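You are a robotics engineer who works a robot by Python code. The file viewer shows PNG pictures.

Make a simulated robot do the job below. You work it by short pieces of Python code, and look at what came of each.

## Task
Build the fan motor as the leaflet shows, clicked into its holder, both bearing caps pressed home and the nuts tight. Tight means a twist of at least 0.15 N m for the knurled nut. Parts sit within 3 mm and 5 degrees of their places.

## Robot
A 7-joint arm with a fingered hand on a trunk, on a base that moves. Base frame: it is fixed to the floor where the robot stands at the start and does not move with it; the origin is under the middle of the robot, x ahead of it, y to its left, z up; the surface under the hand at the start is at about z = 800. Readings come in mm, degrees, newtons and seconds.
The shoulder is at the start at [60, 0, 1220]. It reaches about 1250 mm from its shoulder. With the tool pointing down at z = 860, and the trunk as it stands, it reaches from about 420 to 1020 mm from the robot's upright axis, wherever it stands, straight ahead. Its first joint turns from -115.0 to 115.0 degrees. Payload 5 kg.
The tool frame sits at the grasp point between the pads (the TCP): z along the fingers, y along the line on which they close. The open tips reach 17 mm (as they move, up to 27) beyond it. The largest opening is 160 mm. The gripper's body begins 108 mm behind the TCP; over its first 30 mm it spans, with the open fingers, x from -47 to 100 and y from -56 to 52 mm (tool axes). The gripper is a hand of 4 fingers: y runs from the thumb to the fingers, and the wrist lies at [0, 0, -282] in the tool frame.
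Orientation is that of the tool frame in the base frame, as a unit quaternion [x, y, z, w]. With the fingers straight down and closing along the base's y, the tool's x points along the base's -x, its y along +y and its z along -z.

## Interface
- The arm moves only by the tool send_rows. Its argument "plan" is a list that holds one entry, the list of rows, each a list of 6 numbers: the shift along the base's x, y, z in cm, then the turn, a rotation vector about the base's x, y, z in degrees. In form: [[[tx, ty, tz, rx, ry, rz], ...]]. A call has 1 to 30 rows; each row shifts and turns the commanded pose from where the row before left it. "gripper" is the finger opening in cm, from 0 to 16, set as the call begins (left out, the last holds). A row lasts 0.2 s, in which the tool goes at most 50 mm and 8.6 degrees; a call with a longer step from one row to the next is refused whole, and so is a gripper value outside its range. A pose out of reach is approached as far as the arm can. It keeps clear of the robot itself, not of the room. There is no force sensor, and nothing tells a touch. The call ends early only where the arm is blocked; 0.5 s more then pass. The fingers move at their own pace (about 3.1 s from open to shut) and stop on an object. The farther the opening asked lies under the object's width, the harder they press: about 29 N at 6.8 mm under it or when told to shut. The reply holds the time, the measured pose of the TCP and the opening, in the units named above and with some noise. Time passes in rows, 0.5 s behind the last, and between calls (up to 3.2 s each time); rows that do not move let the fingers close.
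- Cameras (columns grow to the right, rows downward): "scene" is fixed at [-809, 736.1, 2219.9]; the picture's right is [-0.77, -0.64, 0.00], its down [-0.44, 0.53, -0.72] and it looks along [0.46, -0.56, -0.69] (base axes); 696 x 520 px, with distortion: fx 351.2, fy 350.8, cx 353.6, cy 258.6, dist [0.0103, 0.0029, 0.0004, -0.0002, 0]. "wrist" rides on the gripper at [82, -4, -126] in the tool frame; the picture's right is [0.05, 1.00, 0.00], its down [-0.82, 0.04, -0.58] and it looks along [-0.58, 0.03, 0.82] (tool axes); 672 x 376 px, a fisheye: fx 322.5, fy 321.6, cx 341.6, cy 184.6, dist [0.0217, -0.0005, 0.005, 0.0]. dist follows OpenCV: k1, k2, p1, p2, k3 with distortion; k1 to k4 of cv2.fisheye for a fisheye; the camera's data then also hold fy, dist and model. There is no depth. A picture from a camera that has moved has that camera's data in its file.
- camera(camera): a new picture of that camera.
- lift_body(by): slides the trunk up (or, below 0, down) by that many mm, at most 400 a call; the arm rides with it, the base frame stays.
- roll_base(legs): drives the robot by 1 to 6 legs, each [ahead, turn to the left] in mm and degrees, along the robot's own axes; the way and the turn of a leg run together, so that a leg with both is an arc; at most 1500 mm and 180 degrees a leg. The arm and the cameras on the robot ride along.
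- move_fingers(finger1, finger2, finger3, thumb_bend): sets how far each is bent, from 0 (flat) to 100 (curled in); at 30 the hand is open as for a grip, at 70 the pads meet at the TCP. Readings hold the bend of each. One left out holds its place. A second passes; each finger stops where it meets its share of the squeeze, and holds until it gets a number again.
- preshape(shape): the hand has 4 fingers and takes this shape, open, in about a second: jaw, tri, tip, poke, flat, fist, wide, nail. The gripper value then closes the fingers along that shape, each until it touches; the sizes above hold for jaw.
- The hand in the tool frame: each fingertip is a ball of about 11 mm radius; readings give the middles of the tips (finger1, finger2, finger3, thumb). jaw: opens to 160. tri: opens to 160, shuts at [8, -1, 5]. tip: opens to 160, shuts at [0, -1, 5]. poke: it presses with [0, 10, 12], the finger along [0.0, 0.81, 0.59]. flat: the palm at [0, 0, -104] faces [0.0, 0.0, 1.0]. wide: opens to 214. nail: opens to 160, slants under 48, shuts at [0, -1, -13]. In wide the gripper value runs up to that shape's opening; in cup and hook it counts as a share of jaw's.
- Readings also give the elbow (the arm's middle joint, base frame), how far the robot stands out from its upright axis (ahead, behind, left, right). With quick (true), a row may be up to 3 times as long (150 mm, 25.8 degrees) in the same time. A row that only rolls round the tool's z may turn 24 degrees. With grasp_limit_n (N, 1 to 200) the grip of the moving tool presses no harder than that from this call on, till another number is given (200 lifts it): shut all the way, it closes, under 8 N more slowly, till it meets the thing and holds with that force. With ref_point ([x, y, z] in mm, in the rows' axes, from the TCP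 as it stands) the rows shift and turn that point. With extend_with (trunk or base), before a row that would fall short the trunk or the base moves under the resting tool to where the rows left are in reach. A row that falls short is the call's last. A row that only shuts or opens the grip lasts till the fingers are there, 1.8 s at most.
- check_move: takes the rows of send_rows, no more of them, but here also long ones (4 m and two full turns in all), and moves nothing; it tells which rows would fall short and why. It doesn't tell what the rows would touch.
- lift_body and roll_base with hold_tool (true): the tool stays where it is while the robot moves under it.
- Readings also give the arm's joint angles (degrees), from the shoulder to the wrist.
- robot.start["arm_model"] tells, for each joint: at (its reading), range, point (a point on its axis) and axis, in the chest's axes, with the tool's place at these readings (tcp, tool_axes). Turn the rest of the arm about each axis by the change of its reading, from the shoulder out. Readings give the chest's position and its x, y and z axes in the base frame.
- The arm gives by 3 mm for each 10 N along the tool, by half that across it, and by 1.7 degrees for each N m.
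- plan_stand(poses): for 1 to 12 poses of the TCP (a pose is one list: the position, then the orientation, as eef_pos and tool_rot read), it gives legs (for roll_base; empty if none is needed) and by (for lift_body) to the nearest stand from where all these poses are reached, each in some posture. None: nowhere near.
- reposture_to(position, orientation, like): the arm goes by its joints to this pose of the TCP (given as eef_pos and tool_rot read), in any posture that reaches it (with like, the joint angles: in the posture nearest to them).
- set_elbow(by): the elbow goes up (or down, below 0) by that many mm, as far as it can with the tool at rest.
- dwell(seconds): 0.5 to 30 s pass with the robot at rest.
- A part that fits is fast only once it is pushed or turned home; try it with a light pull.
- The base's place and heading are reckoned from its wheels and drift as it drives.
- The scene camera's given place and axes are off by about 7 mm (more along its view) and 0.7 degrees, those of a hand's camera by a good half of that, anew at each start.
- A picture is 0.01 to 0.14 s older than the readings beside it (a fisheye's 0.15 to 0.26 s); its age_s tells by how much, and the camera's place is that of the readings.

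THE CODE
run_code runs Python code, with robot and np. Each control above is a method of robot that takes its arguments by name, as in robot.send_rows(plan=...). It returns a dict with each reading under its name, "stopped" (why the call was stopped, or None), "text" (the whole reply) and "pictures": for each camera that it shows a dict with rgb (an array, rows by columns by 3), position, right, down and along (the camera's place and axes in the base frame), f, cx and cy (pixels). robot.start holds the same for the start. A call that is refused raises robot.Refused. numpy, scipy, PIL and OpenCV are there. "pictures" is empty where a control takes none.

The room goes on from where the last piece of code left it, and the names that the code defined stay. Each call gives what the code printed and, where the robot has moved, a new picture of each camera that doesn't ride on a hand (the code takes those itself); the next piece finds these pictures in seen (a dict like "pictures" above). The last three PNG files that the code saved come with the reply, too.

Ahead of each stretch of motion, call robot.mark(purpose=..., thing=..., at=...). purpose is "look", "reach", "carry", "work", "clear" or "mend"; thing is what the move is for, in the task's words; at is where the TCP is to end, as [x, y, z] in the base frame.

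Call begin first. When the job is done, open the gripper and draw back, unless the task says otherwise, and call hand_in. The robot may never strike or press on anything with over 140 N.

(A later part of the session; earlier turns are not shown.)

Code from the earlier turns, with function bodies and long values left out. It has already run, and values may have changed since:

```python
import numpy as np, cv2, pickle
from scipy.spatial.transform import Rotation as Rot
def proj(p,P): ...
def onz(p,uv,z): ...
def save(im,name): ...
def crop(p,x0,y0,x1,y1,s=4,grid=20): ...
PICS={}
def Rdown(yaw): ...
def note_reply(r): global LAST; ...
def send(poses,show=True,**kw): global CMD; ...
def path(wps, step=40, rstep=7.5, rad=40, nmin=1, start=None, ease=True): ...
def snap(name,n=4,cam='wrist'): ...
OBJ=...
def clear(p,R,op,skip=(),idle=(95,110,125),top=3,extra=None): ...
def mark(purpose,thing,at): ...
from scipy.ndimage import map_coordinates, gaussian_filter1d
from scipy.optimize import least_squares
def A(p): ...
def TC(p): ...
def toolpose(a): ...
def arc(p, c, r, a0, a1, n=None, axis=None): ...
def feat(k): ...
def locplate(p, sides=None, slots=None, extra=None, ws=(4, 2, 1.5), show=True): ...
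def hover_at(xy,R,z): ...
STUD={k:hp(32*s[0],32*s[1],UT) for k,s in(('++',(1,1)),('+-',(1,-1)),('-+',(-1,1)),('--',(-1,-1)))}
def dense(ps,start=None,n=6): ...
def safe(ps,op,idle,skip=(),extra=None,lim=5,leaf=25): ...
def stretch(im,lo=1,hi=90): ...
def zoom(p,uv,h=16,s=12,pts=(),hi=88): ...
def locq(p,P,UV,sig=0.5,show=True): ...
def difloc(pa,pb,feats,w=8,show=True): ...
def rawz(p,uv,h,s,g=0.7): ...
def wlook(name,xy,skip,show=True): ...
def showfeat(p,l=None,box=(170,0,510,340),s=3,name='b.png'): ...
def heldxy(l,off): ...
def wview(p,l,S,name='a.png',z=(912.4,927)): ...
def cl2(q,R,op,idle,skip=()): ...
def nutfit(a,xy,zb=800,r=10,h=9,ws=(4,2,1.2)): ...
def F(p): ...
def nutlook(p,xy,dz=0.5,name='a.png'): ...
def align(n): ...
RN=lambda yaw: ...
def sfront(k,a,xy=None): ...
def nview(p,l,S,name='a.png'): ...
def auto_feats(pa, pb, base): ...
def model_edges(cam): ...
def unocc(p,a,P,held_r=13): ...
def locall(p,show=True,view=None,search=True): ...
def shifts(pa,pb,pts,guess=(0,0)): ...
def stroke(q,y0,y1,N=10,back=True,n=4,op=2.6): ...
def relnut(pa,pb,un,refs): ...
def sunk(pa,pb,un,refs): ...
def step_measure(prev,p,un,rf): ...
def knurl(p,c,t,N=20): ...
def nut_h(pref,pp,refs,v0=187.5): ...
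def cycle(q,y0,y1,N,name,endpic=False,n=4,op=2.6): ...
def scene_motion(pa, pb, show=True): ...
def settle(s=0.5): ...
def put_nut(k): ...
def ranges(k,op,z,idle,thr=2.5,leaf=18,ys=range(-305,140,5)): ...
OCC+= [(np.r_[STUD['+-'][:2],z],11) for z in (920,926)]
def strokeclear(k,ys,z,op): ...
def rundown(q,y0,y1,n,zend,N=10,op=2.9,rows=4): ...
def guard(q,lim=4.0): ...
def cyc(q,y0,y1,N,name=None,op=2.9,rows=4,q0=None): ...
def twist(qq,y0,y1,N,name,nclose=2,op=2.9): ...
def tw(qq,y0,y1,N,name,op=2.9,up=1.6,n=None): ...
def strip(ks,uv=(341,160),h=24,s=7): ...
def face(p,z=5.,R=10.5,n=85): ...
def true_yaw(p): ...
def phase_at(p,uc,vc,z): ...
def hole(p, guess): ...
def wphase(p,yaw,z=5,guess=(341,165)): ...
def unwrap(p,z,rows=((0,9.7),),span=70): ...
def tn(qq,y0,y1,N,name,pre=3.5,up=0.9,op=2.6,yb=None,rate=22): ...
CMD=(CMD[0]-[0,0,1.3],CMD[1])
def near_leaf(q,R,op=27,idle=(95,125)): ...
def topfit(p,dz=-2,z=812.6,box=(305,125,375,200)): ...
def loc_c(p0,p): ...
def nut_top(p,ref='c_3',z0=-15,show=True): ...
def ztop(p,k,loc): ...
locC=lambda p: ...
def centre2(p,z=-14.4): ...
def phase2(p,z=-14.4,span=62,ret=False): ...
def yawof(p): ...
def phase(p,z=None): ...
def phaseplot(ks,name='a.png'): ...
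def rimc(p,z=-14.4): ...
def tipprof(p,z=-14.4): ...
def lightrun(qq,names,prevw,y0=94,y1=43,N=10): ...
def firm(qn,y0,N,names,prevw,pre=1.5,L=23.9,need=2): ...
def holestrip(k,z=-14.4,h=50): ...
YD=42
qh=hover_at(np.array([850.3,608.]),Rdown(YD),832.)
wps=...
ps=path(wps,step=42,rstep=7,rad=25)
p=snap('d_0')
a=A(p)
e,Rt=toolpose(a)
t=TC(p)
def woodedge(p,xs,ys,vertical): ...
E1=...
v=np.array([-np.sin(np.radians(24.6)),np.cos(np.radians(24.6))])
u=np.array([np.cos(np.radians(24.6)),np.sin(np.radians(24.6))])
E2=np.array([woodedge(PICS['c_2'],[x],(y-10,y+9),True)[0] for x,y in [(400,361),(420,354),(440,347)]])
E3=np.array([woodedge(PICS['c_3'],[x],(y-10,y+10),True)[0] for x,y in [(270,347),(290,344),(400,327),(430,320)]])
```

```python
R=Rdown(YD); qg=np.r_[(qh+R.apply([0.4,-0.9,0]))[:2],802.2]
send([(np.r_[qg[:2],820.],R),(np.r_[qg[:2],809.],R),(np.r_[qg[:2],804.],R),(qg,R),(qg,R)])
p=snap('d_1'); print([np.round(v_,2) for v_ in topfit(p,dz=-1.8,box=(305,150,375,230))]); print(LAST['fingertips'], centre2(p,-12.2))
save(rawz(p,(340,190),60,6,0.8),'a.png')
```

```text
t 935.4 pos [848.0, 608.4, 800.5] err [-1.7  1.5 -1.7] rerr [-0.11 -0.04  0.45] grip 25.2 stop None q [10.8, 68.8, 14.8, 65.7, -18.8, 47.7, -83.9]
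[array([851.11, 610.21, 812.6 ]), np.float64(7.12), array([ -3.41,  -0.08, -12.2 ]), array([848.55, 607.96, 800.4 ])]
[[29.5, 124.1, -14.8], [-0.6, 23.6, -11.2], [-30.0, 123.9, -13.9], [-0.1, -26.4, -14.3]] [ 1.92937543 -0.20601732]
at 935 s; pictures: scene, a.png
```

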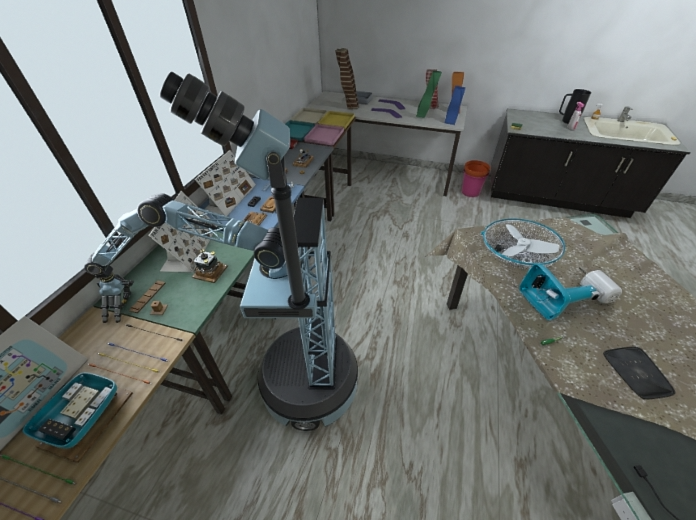

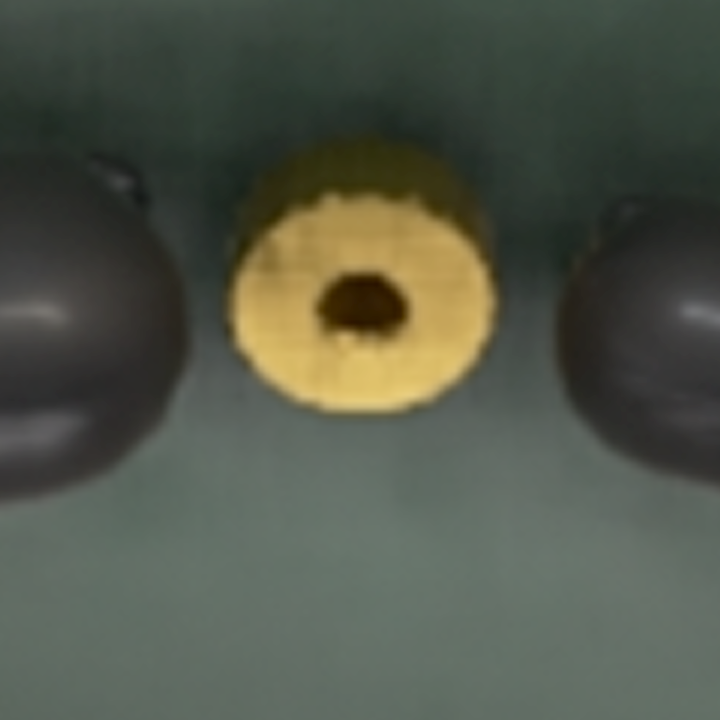

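```python
qg=np.r_[(qg+R.apply([1.2,0,0]))[:2],802.0]
send([(qg,R)]*5,gripper=0,grasp_limit_n=10); print(LAST['fingertips'])
mark('carry','fourth knurled nut',np.r_[STUD['++'][:2],917])
send([(qg+[0,0,d],R) for d in (4,11,19,27,34,34,34)]); print(LAST['fingertips'])
p=snap('d_2'); save(rawz(p,(340,190),60,6,0.8),'a.png'); print(centre2(p,-12.2),rimc(p,-12.2))
```

```text
t 937.0 pos [847.6, 609.4, 803.5] err [-1.2  3.3  1.5] rerr [0.54 0.21 0.09] grip 14.7 stop None q [11.1, 68.6, 15.2, 65.9, -18.4, 47.6, -83.9]
[[29.9, 112.5, -4.8], [0.4, 17.1, -11.9], [-30.2, 111.6, -5.1], [0.2, -21.4, -14.3]]
t 938.6 pos [849.6, 608.1, 832.9] err [ 0.8  2.  -3.1] rerr [-0.11 -0.04  0.2 ] grip 14.7 stop None q [11.0, 66.0, 15.0, 67.1, -18.5, 49.0, -83.5]
[[29.5, 96.7, 3.7], [0.4, 17.1, -11.9], [-29.5, 94.9, 4.5], [0.2, -21.4, -14.3]]
[-1.21224659 -0.14875376] [-1.47304744 -0.07887042  9.92229627]
at 939 s; pictures: scene, a.png
```

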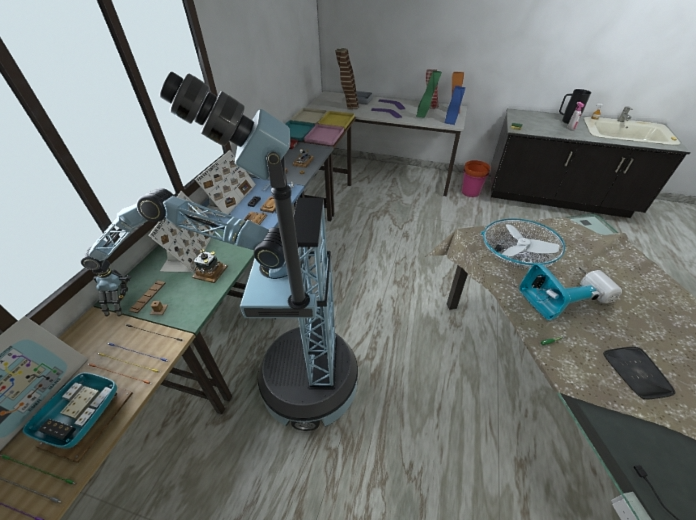

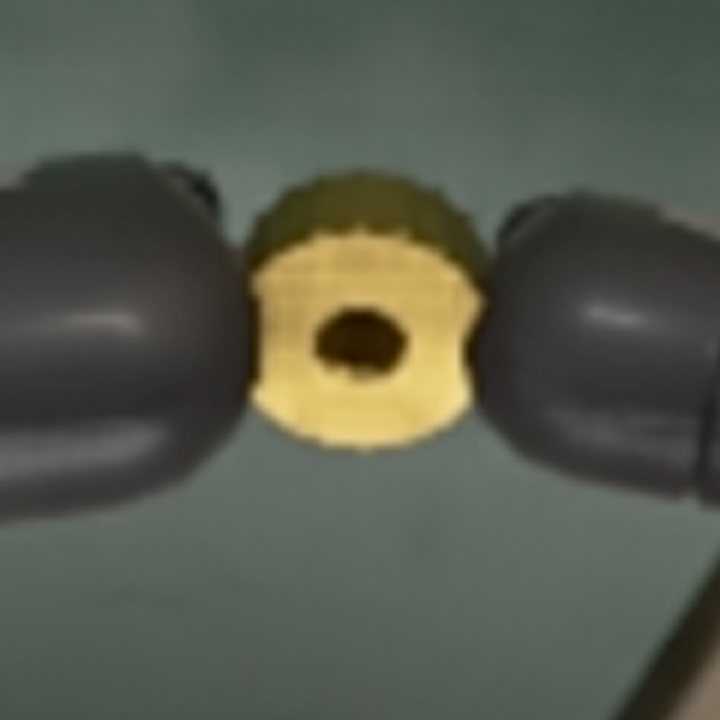

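```python
OBJ.pop('nutD',None)
NT=np.array([-1.25,-0.12,-12.4]); NB=NT+[0,0,12.6]
for z in (918,916,914.5,913):
    print(z,[(y,c[0],c[1][:5],near_leaf(np.r_[STUD['++'][:2],z],Rdown(y),25)[0]) for y in (106,102,98,94,50,46,42,38) for c in [clear(np.r_[STUD['++'][:2],z],Rdown(y),25,skip=('stud3','nut++','fplate','coil'),idle=(95,125),top=1)[0]]])
YS=98; R1=Rdown(YS)
qv=np.r_[(STUD['++']-R1.apply(NB))[:2]+[0.2,-0.9],942.]; print(qv)
wps=[(np.array([835,590,885.]),Rdown(YD+2)),(np.array([765,470,960.]),Rdown(62)),(np.array([725,330,985.]),Rdown(86)),(np.r_[qv[:2]+[0,8],972.],R1),(qv,R1)]
ps=path(wps,step=40,rstep=7,rad=25)
for q,R in ps:
    print(q.round(0),round(float(np.degrees(np.arctan2(*(-R.as_matrix()[:2,0])[::-1]))),0),clear(q,R,15,idle=(95,110),top=2,extra=[[-1.2,-0.1,-7,10.]]),near_leaf(q,R,15)[0])
```

```text
918 [(106, 2.4, 'nut-+', 70.7), (102, 3.6, 'nut-+', 71.9), (98, 5.2, 'nut-+', 73.2), (94, 7.2, 'nut-+', 74.7), (50, 7.8, 'nut+-', 99.4), (46, 5.4, 'nut+-', 101.9), (42, 3.3, 'nut+-', 103.4), (38, 1.5, 'nut+-', 104.9)]
916 [(106, 0.8, 'nut-+', 69.6), (102, 2.1, 'nut-+', 70.8), (98, 3.9, 'nut-+', 72.1), (94, 6.1, 'nut-+', 73.6), (50, 6.8, 'nut+-', 98.3), (46, 4.3, 'nut+-', 100.9), (42, 2.0, 'nut+-', 102.3), (38, 0.1, 'nut+-', 103.8)]
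914.5 [(106, -0.3, 'nut-+', 68.8), (102, 1.1, 'nut-+', 70.0), (98, 3.0, 'nut-+', 71.3), (94, 5.3, 'nut-+', 72.8), (50, 6.2, 'nut+-', 97.5), (46, 3.5, 'nut+-', 100.0), (42, 1.2, 'nut+-', 101.5), (38, -0.8, 'nut+-', 103.0)]
913 [(106, -1.3, 'nut-+', 68.0), (102, 0.2, 'nut-+', 69.1), (98, 2.2, 'nut-+', 70.5), (94, 4.6, 'nut-+', 72.0), (50, 5.6, 'nut+-', 96.7), (46, 2.9, 'nut+-', 99.2), (42, 0.4, 'nut+-', 100.7), (38, -1.7, 'nut+-', 102.2)]
[729.22568167 234.10575262 942.        ]
[844. 600. 854.] 43.0 [(44.3, 'tray'), (52.4, 'rail0')] 195.0
[831. 583. 887.] 45.0 [(68.1, 'tray'), (68.5, 'rail0')] 175.6
[814. 554. 907.] 49.0 [(78.5, 'standpost'), (80.4, 'rail0')] 153.3
[797. 525. 926.] 54.0 [(65.6, 'standpost'), (98.6, 'rail0')] 136.3
[779. 495. 945.] 58.0 [(76.1, 'standpost'), (115.2, 'leaflet')] 115.2
[764. 462. 960.] 63.0 [(92.4, 'standpost'), (98.7, 'leaflet')] 98.7
[752. 426. 968.] 70.0 [(84.2, 'leaflet'), (99.6, 'standpost')] 84.2
[742. 388. 975.] 76.0 [(78.0, 'leaflet'), (117.0, 'standpost')] 78.0
[731. 351. 981.] 82.0 [(82.6, 'leaflet'), (117.2, 'fplate')] 82.6
[726. 312. 982.] 88.0 [(79.5, 'nut-+'), (85.9, 'stud1')] 89.3
[728. 273. 977.] 94.0 [(45.8, 'nut-+'), (50.9, 'stud1')] 94.1
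[729. 240. 961.] 98.0 [(26.4, 'nut-+'), (27.0, 'shaft')] 98.1
[729. 234. 942.] 98.0 [(12.0, 'stud3'), (17.0, 'nut-+')] 90.8
at 939 s; pictures: none, as the robot has not moved
```

```python
send(ps+[ps[-1]]*3); print(LAST['fingertips'])
p=snap('d_3'); save(p['rgb'],'a.png'); showfeat(p,name='b.png'); print(centre2(p,-12.4),rimc(p,-12.4))
```

```text
t 941.8 pos [727.6, 234.5, 939.4] err [-1.6  0.4 -2.6] rerr [ 0.16  0.01 -0.13] grip 14.7 stop None q [49.7, 37.4, 28.9, 118.9, -33.6, 31.7, -143.5]
[[29.5, 96.7, 3.7], [0.4, 17.1, -11.9], [-29.5, 94.9, 4.5], [-0.4, -20.7, -15.2]]
[-1.02484802 -0.34181542] [-1.16887613 -0.37143575  9.62980607]
at 942 s; pictures: scene, a.png, b.png
```

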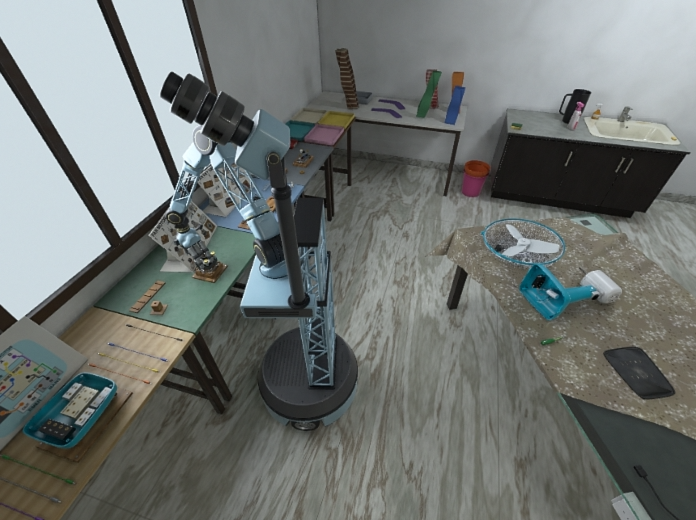

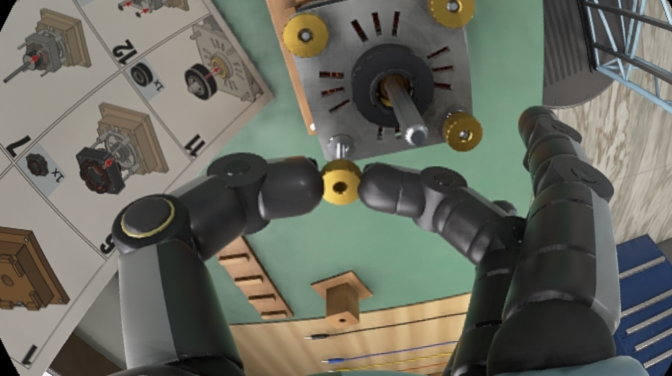

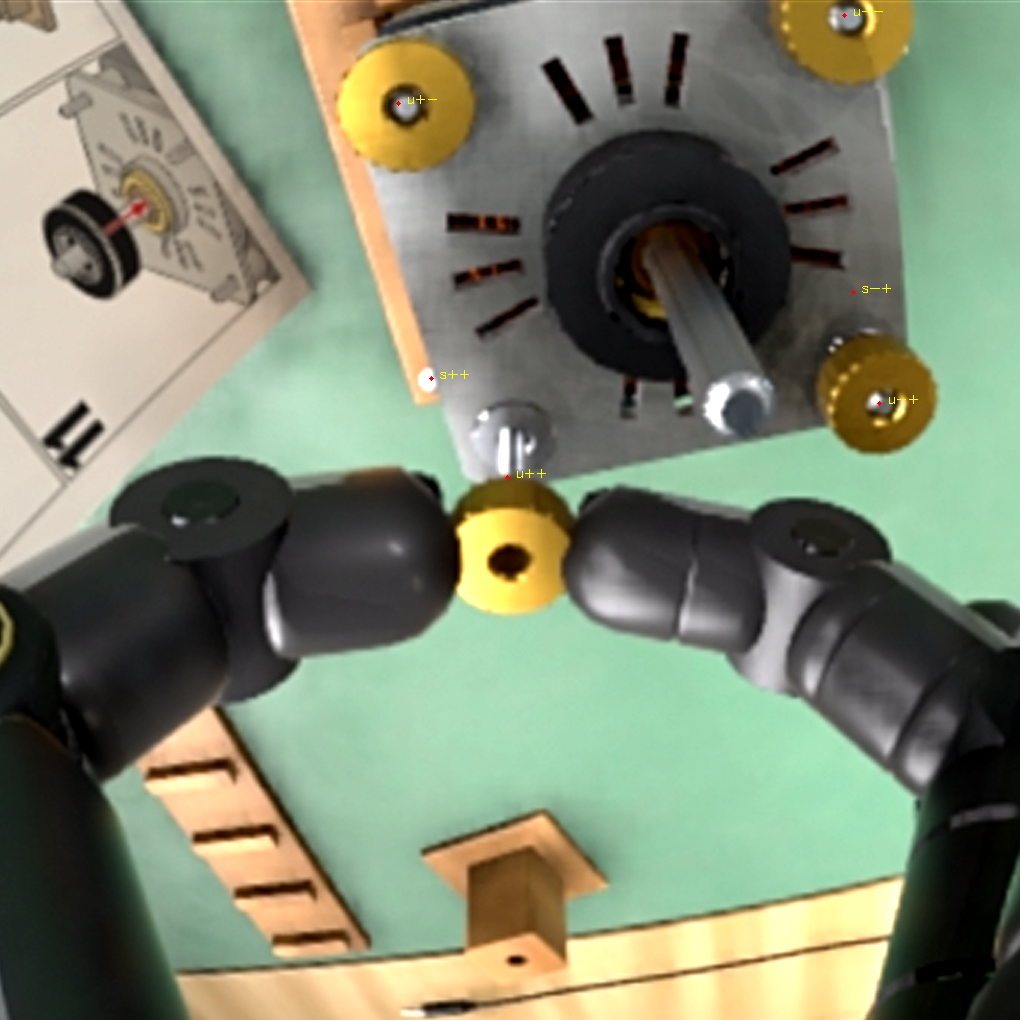

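```python
NT=np.array([-1.15,-0.35,-12.4]); NB=NT+[0,0,12.6]
for k in ('--','-+','+-'):
    OCC+= [(np.r_[STUD[k][:2],z],11) for z in (920.,926.)]
l=locplate(p,extra=[(NT+[0,0,4],12)]); e,Rt=toolpose(l); print('tcp',e.round(2),'nut bottom',heldxy(l,NB).round(2),'stud',STUD['++'].round(2),'tcp-cmd',(e-CMD[0]).round(2))
def studview(p,l,k,name='b.png'):
    im=rawz(p,(339,168),40,11,1.0).copy(); x0,y0=299,128; t=TC(p)
    for P_ in [np.r_[STUD[k][:2],z] for z in (913.4,920,927.3)]+list(arc(l,np.r_[STUD[k][:2],913.5],7.5,0,360,24)):
        u_=proj(l,P_)[0]; cv2.circle(im,(int((u_[0]-x0)*11),int((u_[1]-y0)*11)),2,(255,0,0),-1)
    for P_ in list(arc(t,NT,9.7,0,360,24))+[NT]:
        u_=proj(t,P_)[0]; cv2.circle(im,(int((u_[0]-x0)*11),int((u_[1]-y0)*11)),2,(0,0,255),-1)
    save(im,name)
studview(p,l,'++'); showfeat(p,l,name='a.png')
```

```text
fit [ 0.63 -1.5   1.16  0.13  0.07 -0.04] sd [0.1  0.12 0.19 0.18 0.16 0.07] used 84/84 rms 0.33
tcp [729.09 233.02 939.97] nut bottom [729.28 234.21 939.77] stud [728.97 236.26 926.29] tcp-cmd [-0.13 -1.08 -2.03]
at 942 s; pictures: b.png, a.png
```

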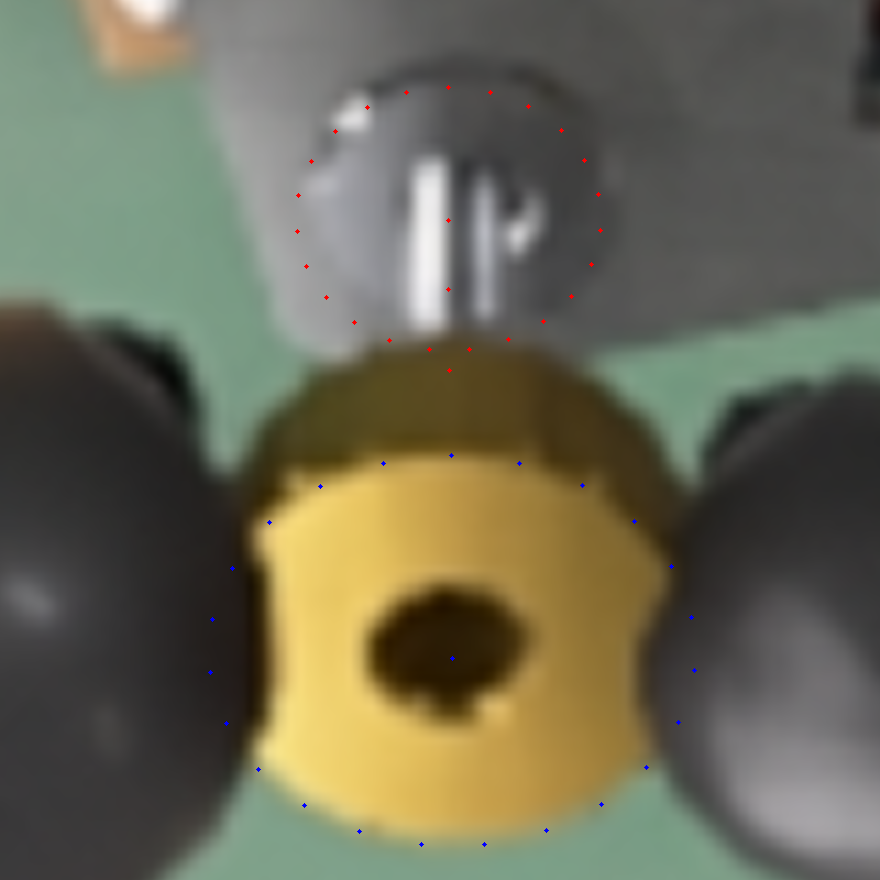

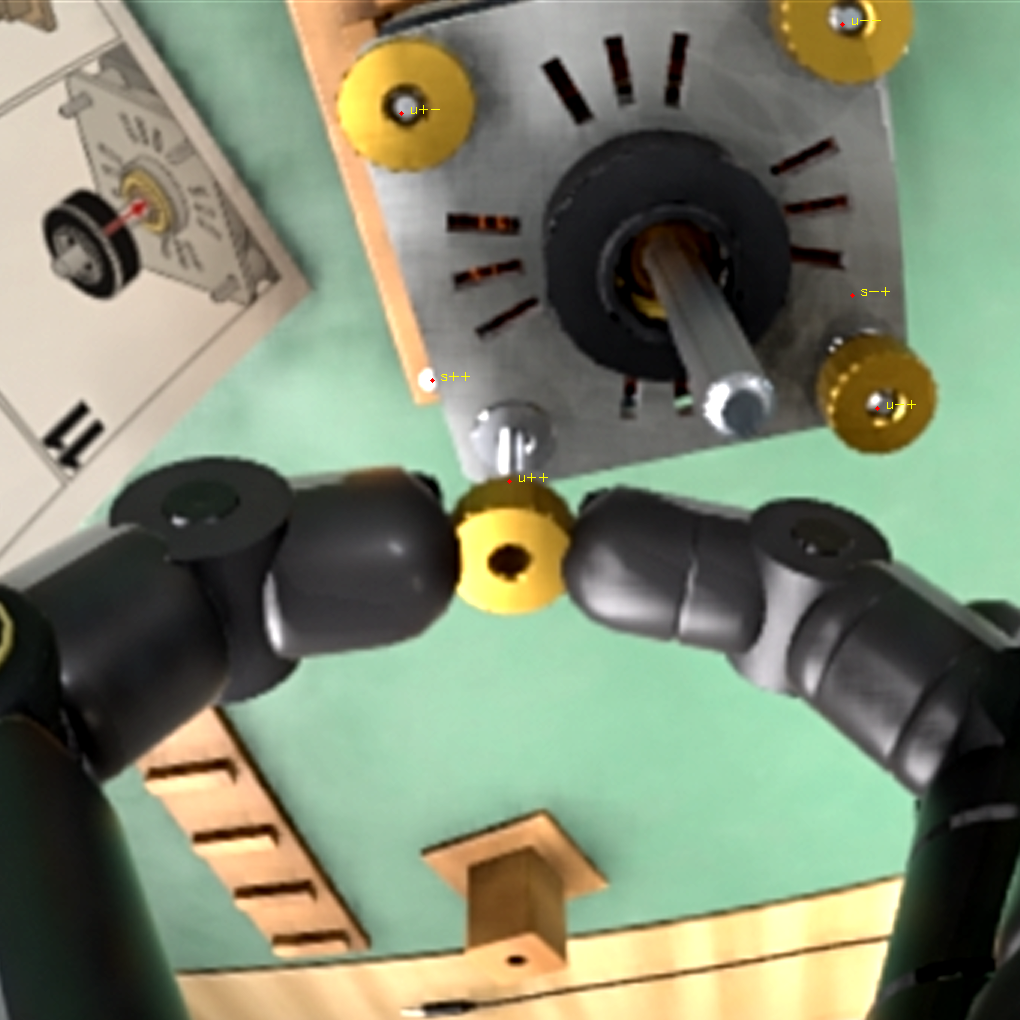

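```python
ims=[]
for uv in [(305,35),(452,13),(463,134),(313,126)]:
    ims.append(zoom(p,uv,h=12,s=14,hi=99.5))
save(np.vstack([np.hstack(ims[:2]),np.hstack(ims[2:])]),'a.png')
P=[np.r_[STUD['+-'][:2],927.],np.r_[STUD['--'][:2],927.],np.r_[STUD['-+'][:2],927.],feat('s++'),np.r_[STUD['++'][:2],913.4]]
UV=[(305,35.3),(452.3,6.0),(463,133.7),(312.7,126.3),(340.6,146.8)]
l=locq(p,P,UV); e,Rt=toolpose(l); print('tcp',e.round(2),'nut bottom',heldxy(l,NB).round(2),'stud',STUD['++'].round(2),'tcp-cmd',(e-CMD[0]).round(2))
studview(p,l,'++')
```

```text
loc [ 0.93 -0.31  1.45 -0.12  0.52  0.03] res [[-0.2, 0.0], [-0.2, 0.1], [0.5, 0.6], [0.8, -0.1], [-0.3, -0.7]]
tcp [729.4  234.22 940.26] nut bottom [729.58 235.41 940.06] stud [728.97 236.26 926.29] tcp-cmd [ 0.17  0.11 -1.74]
at 942 s; pictures: a.png, b.png
```

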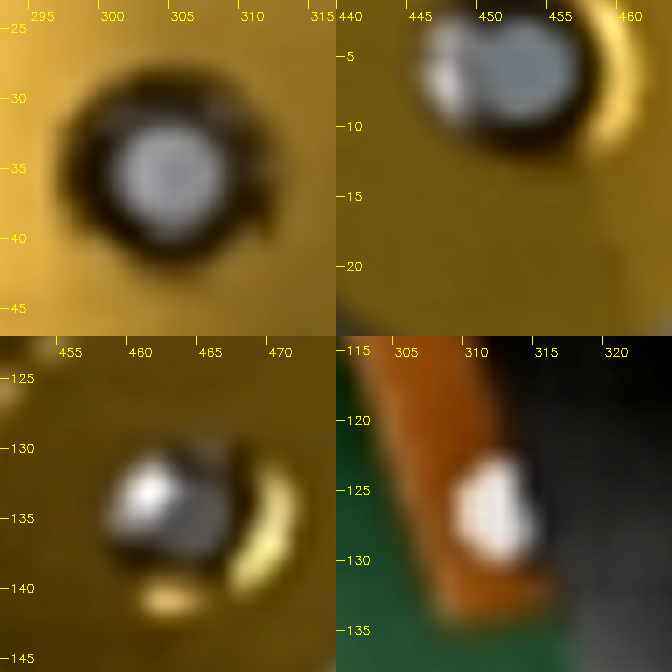

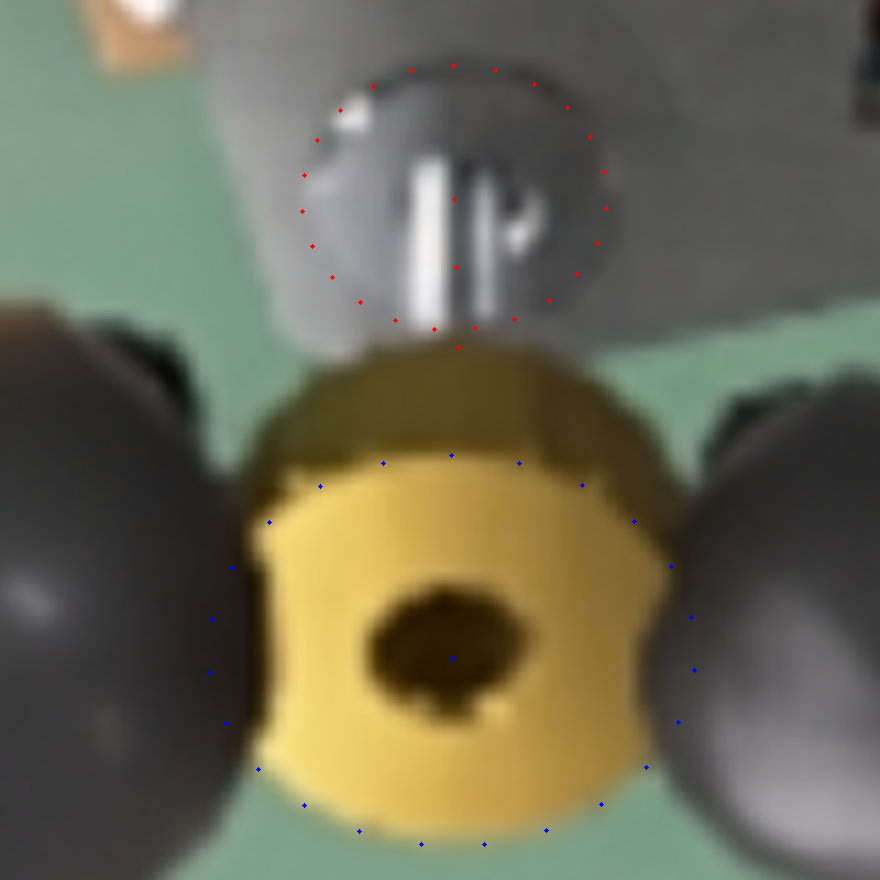

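```python
q=np.r_[CMD[0][:2]+[-0.55,1.1],932.0]
send([(q+[0,0,4],R1),(q,R1),(q,R1),(q,R1),(q,R1)])
p=snap('d_4')
FD=[((305,35.4),927.),((463.5,134),927.),((376,21),912.4),((331,74.5),912.4),((334,91),912.4),((442,68),912.4),((417,135),976.)]
locD=lambda p,show=True:difloc(PICS['d_3'],p,FD,show=show)
l=locD(p); e,Rt=toolpose(l); print('tcp',e.round(2),'nut bottom',heldxy(l,NB).round(2),'stud',STUD['++'].round(2))
studview(p,l,'++'); showfeat(p,l,name='a.png')
```

```text
t 942.9 pos [728.6, 237.0, 928.9] err [-0.1  1.8 -3.1] rerr [ 0.16  0.01 -0.13] grip 14.7 stop None q [48.8, 38.3, 28.0, 118.9, -34.4, 30.8, -142.6]
loc [ 0.98 -0.36  1.5  -0.2   0.17 -0.05] res [[0.1, 0.0], [-0.1, -0.1], [0.1, -0.3], [-0.3, 0.0], [0.2, -0.1], [0.6, 0.1], [-0.4, 0.2]]
tcp [728.99 236.1  930.75] nut bottom [729.18 237.29 930.55] stud [728.97 236.26 926.29]
at 943 s; pictures: scene, b.png, a.png
```

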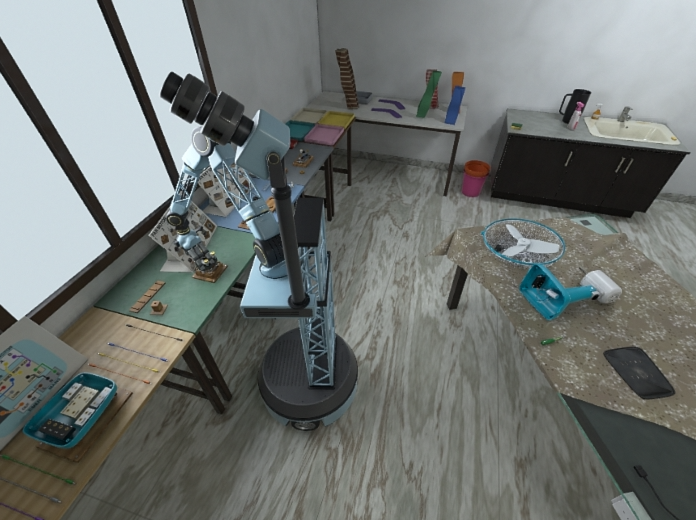

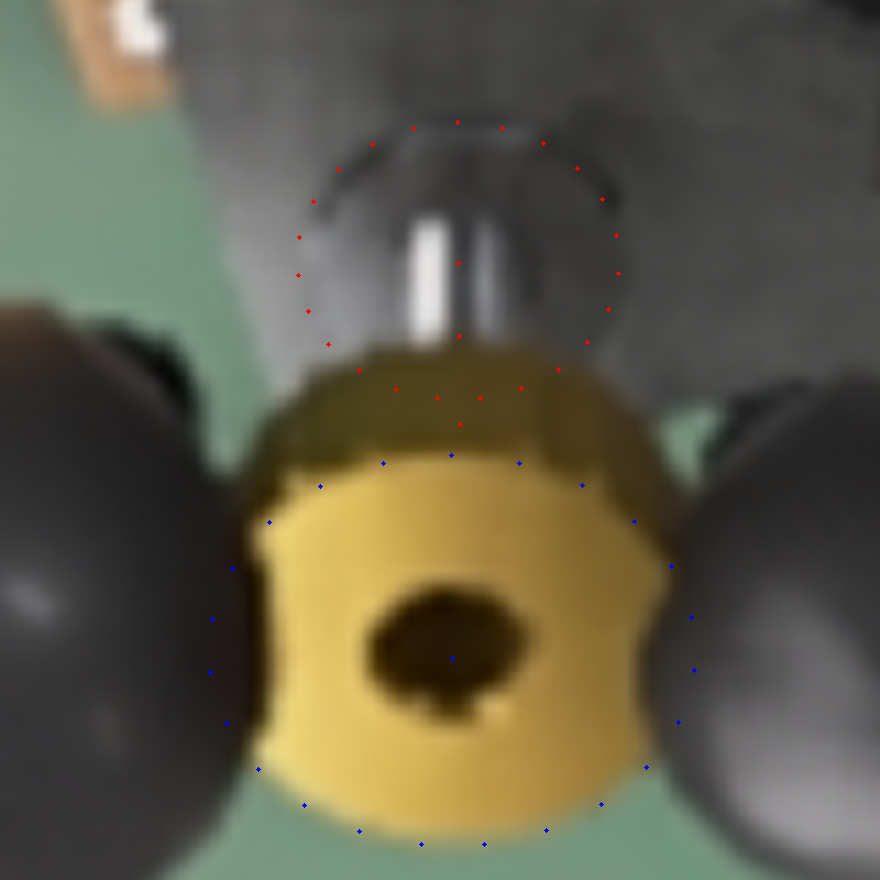

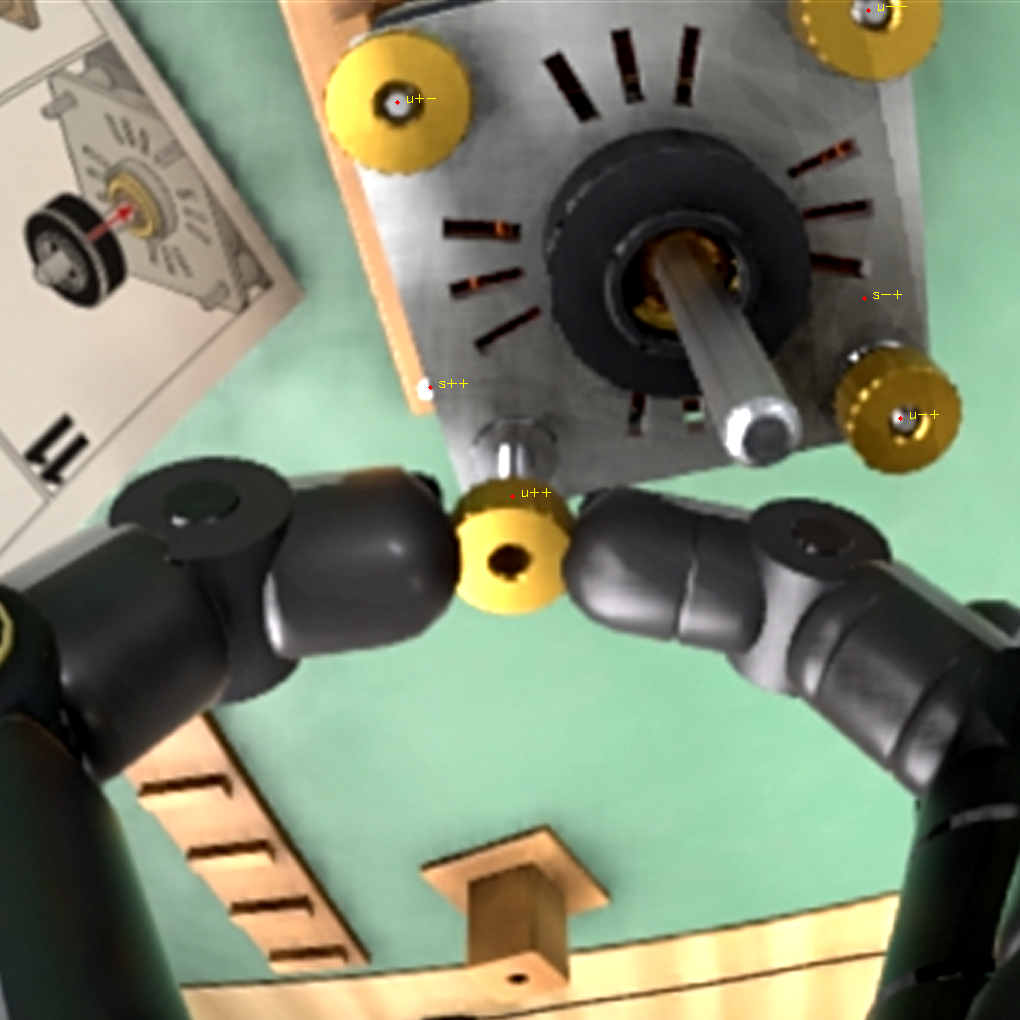

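```python
qx=CMD[0][:2]+[-0.15,-0.7]
send([(np.r_[qx,z],R1) for z in (930,927.5,925,922.5,920,918.3,917.5,917.5,917.5)]); print(LAST['fingertips'])
p=snap('d_5')
l=locD(p); e,Rt=toolpose(l); print('tcp',e.round(2),'nut top',heldxy(l,NT).round(2),'stud',STUD['++'].round(2),centre2(p,-12.4))
save(rawz(p,(339,178),40,11,1.0),'b.png')
```

```text
t 944.8 pos [727.2, 236.9, 920.6] err [-1.3  2.4  3.1] rerr [ 0.2  -0.47 -0.05] grip 8.4 stop None q [48.1, 39.0, 27.1, 119.0, -35.3, 29.5, -141.8]
[[30.3, 94.3, 5.2], [0.6, 10.5, -14.9], [-29.5, 94.9, 4.5], [-0.6, -19.2, -13.4]]
loc [ 1.23  0.12  1.05 -0.19  0.15 -0.08] res [[0.4, -0.1], [-0.3, -0.0], [-0.2, -0.9], [-0.7, 0.3], [1.0, -0.2], [0.7, 0.2], [-0.3, 0.2]]
tcp [729.34 236.13 922.21] nut top [729.48 237.3  934.62] stud [728.97 236.26 926.29] [-1.92978758  4.1591389 ]
at 946 s; pictures: scene, b.png
```

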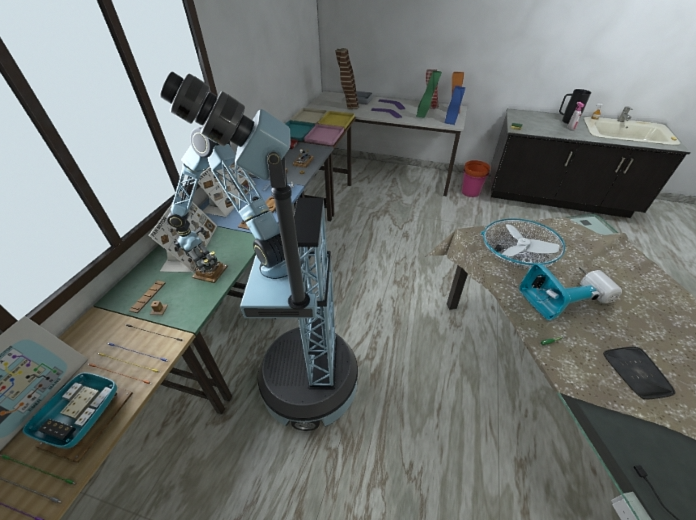

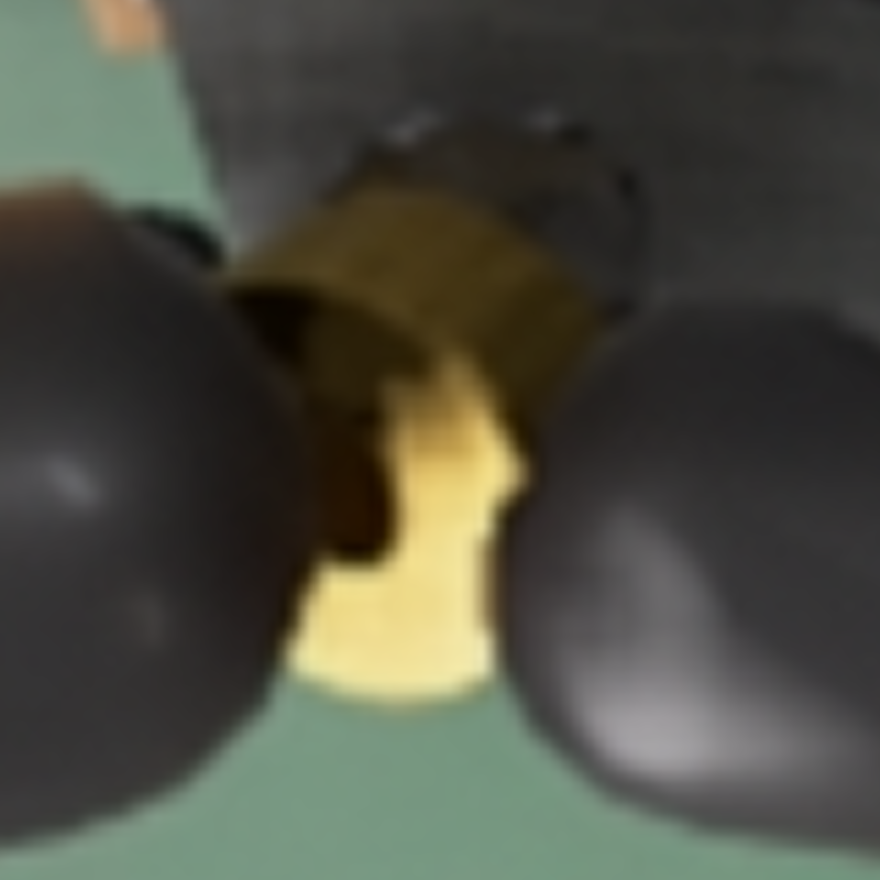

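```python
im=rawz(p,(339,178),40,11,0.5).copy()
Z=lambda pts:np.array(pts,float)/11+[299,138]
top=Z([(292,668),(340,692),(400,702),(450,695),(488,678),(250,289),(300,289),(350,303),(400,333),(455,362),(495,415),(524,468)])
holep=Z([(380,430),(393,480),(396,525),(380,558),(340,566)])
bot=Z([(350,192),(400,182),(470,202),(540,250),(590,312)])
t=TC(p)
def nutcurves(y):
    Rn=Rot.from_rotvec([y[3],y[4],0],degrees=True); an=np.radians(np.arange(0,360,2)); C=np.c_[np.cos(an),np.sin(an),0*an]
    return [y[:3]+Rn.apply(C*r+[0,0,h]) for r,h in ((9.7,0),(3.3,0),(9.7,8),(6,12.6))],Rn
def res(y):
    cv,_=nutcurves(y); out=[]
    for pts,c in zip((top,holep,bot),cv):
        uv=proj(t,c); out+=list(np.linalg.norm(pts[:,None]-uv[None],axis=2).min(1))
    return np.array(out)
for z0 in (-14,-12,-10):
    so=least_squares(lambda y:np.r_[res(y),(y[2]-z0)/1.0],[-1,-4,z0,-20,0],loss='soft_l1'); y=so.x; cv,Rn=nutcurves(y)
    b=y[:3]+Rn.apply([0,0,12.6]); ax=Rn.apply([0,0,1])
    tip=Rt.inv().apply(np.r_[STUD['++'][:2],927.3]-e); s=(tip-y[:3])@ax; off=tip-y[:3]-s*ax
    print(y.round(1),'rms %.2f'%np.sqrt((so.fun[:-1]**2).mean()),'bottom',b.round(1),'tip in tool',tip.round(1),'tip depth from top %.1f'%s,'off axis',off.round(1))
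    if z0==-12:
        for c in cv:
            for u_ in proj(t,c)[::4]: cv2.circle(im,(int((u_[0]-299)*11),int((u_[1]-138)*11)),2,(255,0,0),-1)
for P_ in [np.r_[STUD['++'][:2],z] for z in (913.4,920,927.3)]+list(arc(l,np.r_[STUD['++'][:2],913.5],7.5,0,360,24)):
    u_=proj(l,P_)[0]; cv2.circle(im,(int((u_[0]-299)*11),int((u_[1]-138)*11)),3,(0,120,255),-1)
save(im,'a.png'); save(rawz(p,(339,178),40,11,0.45),'b.png'); save(p['rgb'],'c.png')
```

```text
[  2.2  -5.4 -13.8 -26.9   3.1] rms 0.65 bottom [ 2.8  0.3 -2.6] tip in tool [-0.2  0.3 -5.1] tip depth from top 10.3 off axis [-2.9  1.1 -0.4]
[  1.   -5.3 -12.1 -28.3   2. ] rms 0.62 bottom [ 1.4  0.7 -1. ] tip in tool [-0.2  0.3 -5.1] tip depth from top 8.8 off axis [-1.5  1.4 -0.7]
[ -0.2  -5.1 -10.4 -29.3   1.4] rms 0.66 bottom [0.  1.1 0.6] tip in tool [-0.2  0.3 -5.1] tip depth from top 7.3 off axis [-0.1  1.9 -1. ]
at 946 s; pictures: a.png, b.png, c.png
```

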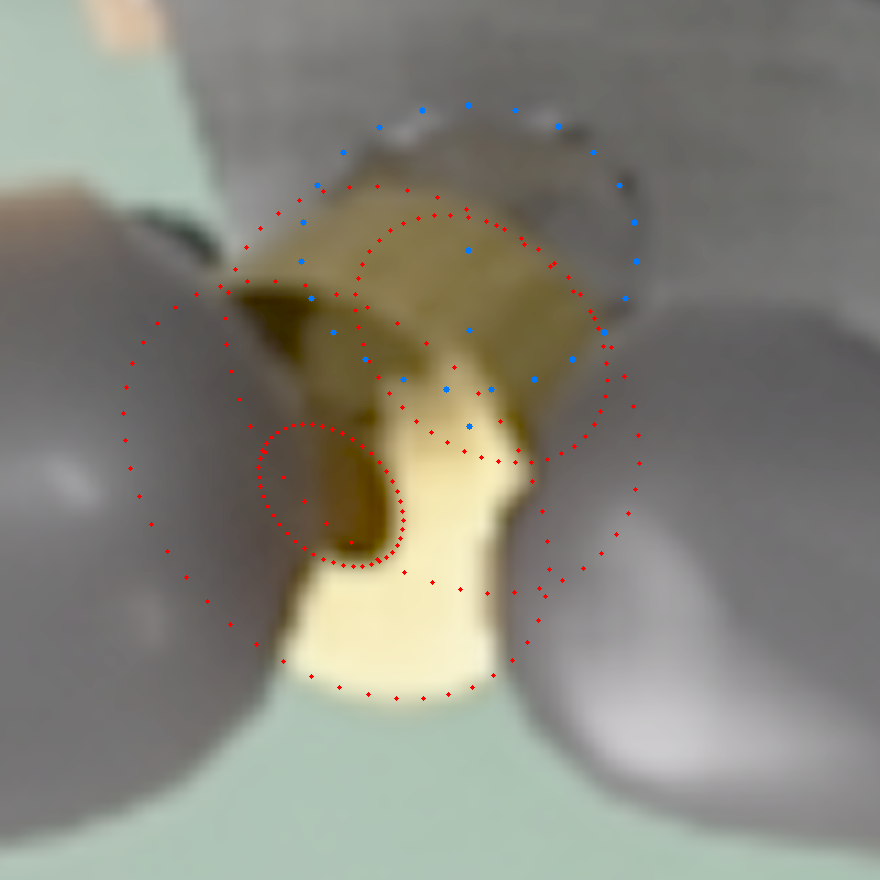

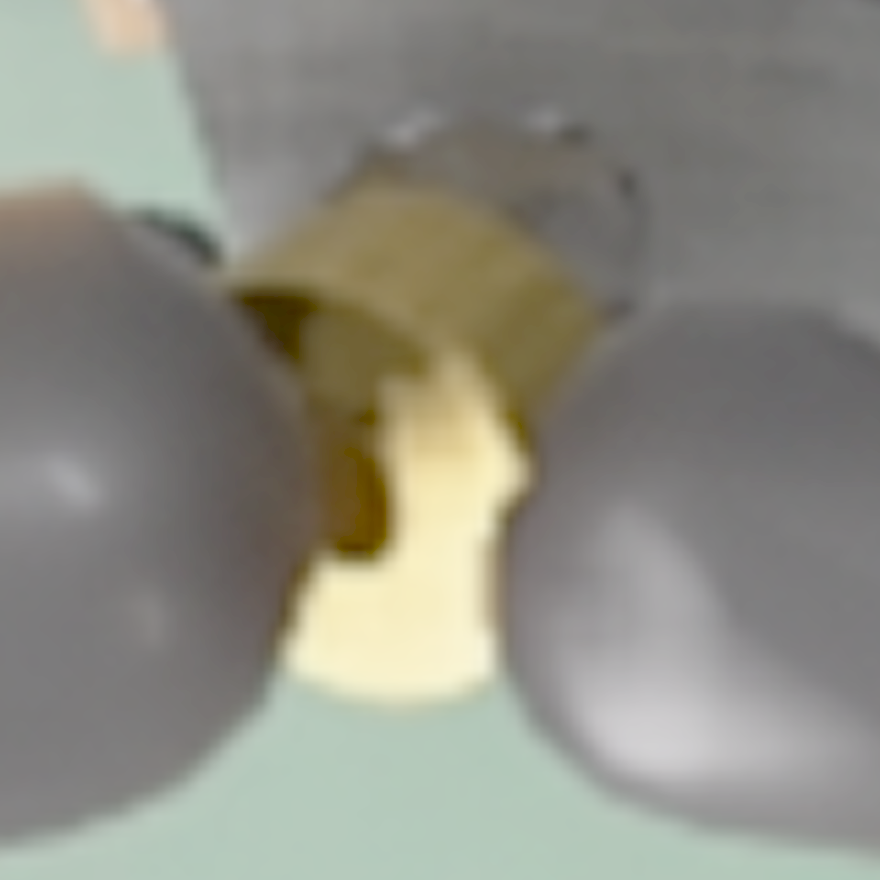

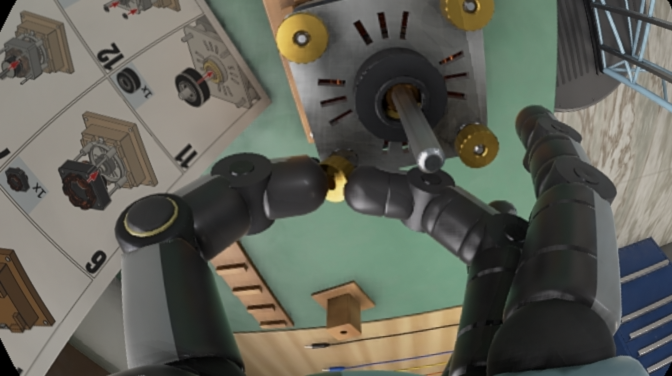

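```python
mark('mend','fourth knurled nut',np.r_[qx,923])
q=np.r_[qx,923.]
send([(q,R1)]*5,gripper=2.8); print(LAST['fingertips'])
p=snap('d_6'); l=locD(p); e,Rt=toolpose(l); print('tcp',e.round(2))
save(rawz(p,(339,178),40,11,0.6),'b.png')
```

```text
t 947.3 pos [726.2, 236.3, 922.0] err [-2.3  1.8 -1. ] rerr [-0.   -0.   -0.13] grip 28.6 stop None q [48.4, 39.0, 27.3, 119.0, -35.1, 29.9, -142.1]
[[29.5, 123.3, -13.4], [-0.1, 24.7, -12.0], [-29.4, 124.0, -14.0], [1.1, -26.8, -13.7]]
loc [ 0.97 -0.33  0.48 -0.08 -0.02 -0.13] res [[1.0, -0.1], [0.1, -0.3], [0.3, -1.1], [-0.0, -0.1], [-0.8, 0.4], [-0.6, 0.3], [-0.1, 0.3]]
tcp [728.26 235.06 922.11]
at 947 s; pictures: scene, b.png
```

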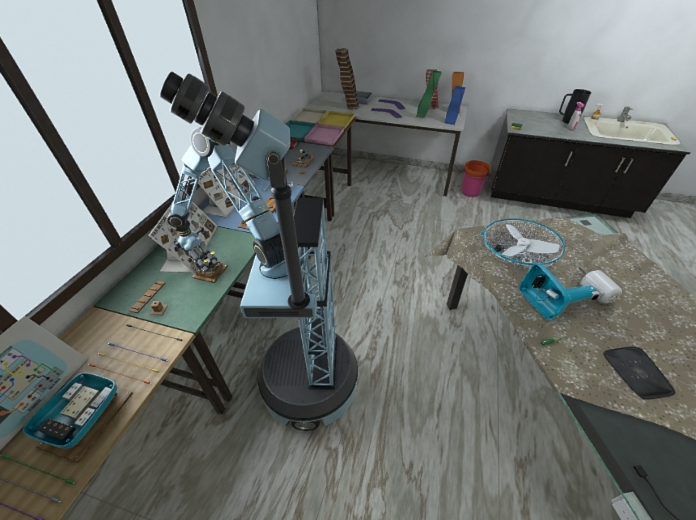

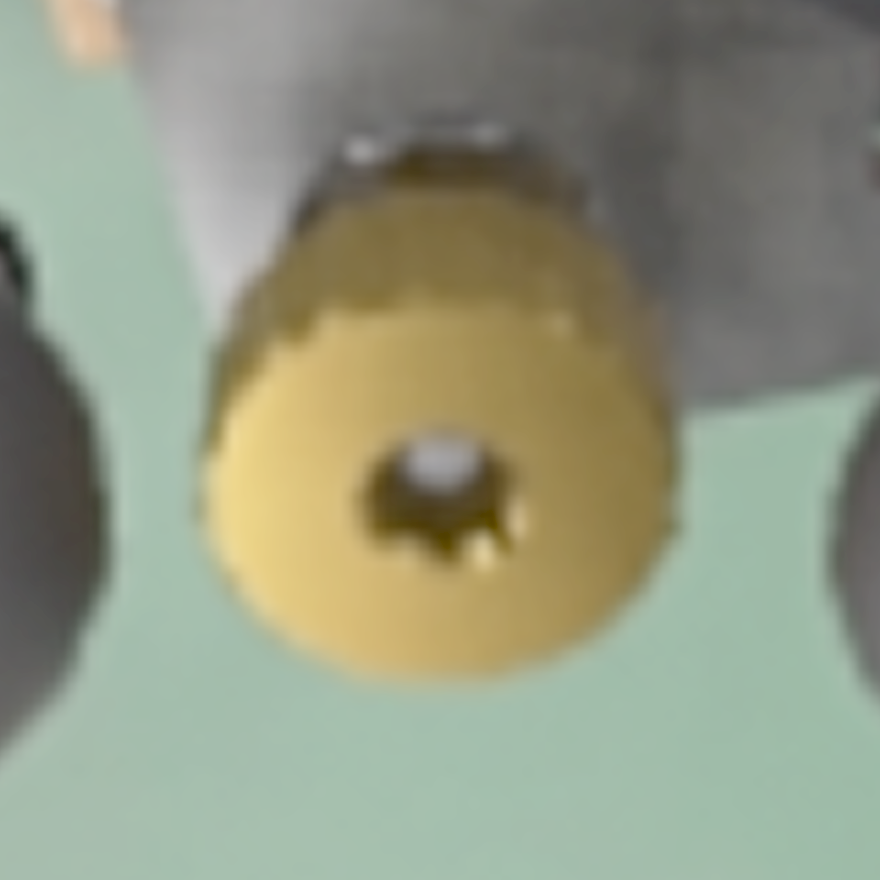

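```python
print(centre2(p,-8.6),rimc(p,-8.6)); put_nut('++')
qx=np.array([729.1,235.4]); zc=917.4
mark('work','fourth knurled nut',np.r_[STUD['++'][:2],914])
q=np.r_[qx,zc]
send([(q+[0,0,2.5],R1),(q,R1)],gripper=2.5,show=False)
lo=q-[0,0,1.5]
send([(q,R1),(lo,Rdown(98))]+[(lo,Rdown(y)) for y in np.linspace(98,46,4)[1:]],gripper=0,grasp_limit_n=10); print(LAST['fingertips'])
send([(q,Rdown(46))]+[(q,Rdown(y)) for y in list(np.linspace(46,98,4))+[98]*3],gripper=2.5); print(guard(q)); ND=1
p=snap('d_7'); print(phase2(p,-15),tipprof(p,-15)); save(rawz(p,(339,185),50,8,0.8),'a.png'); save(p['rgb'],'b.png')
```

```text
[-1.18046425 -0.76799352] [-1.61277578 -0.75023462  9.58909272]
t 950.2 pos [727.0, 237.6, 915.5] err [-2.1  2.2 -0.4] rerr [ 0.5  -0.29 -0.2 ] grip 15.1 stop None q [37.5, 37.2, 14.0, 119.0, -19.1, 25.5, -103.9]
[[30.2, 96.0, 4.1], [0.5, 17.0, -13.3], [-30.2, 96.9, 3.9], [-0.2, -20.2, -16.2]]
t 952.1 pos [727.0, 237.3, 915.4] err [-2.1  1.9 -2. ] rerr [0.16 0.01 0.19] grip 25.3 stop None q [48.0, 39.6, 26.9, 118.9, -35.7, 29.4, -141.9]
[-1.6  0.2 -0.5]
(7.0, array([0.7, 0.8]), 4.5) (np.float64(-0.2000000000000135), array([0.28462424, 1.06791534, 9.67678239]))
at 952 s; pictures: scene, a.png, b.png
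```

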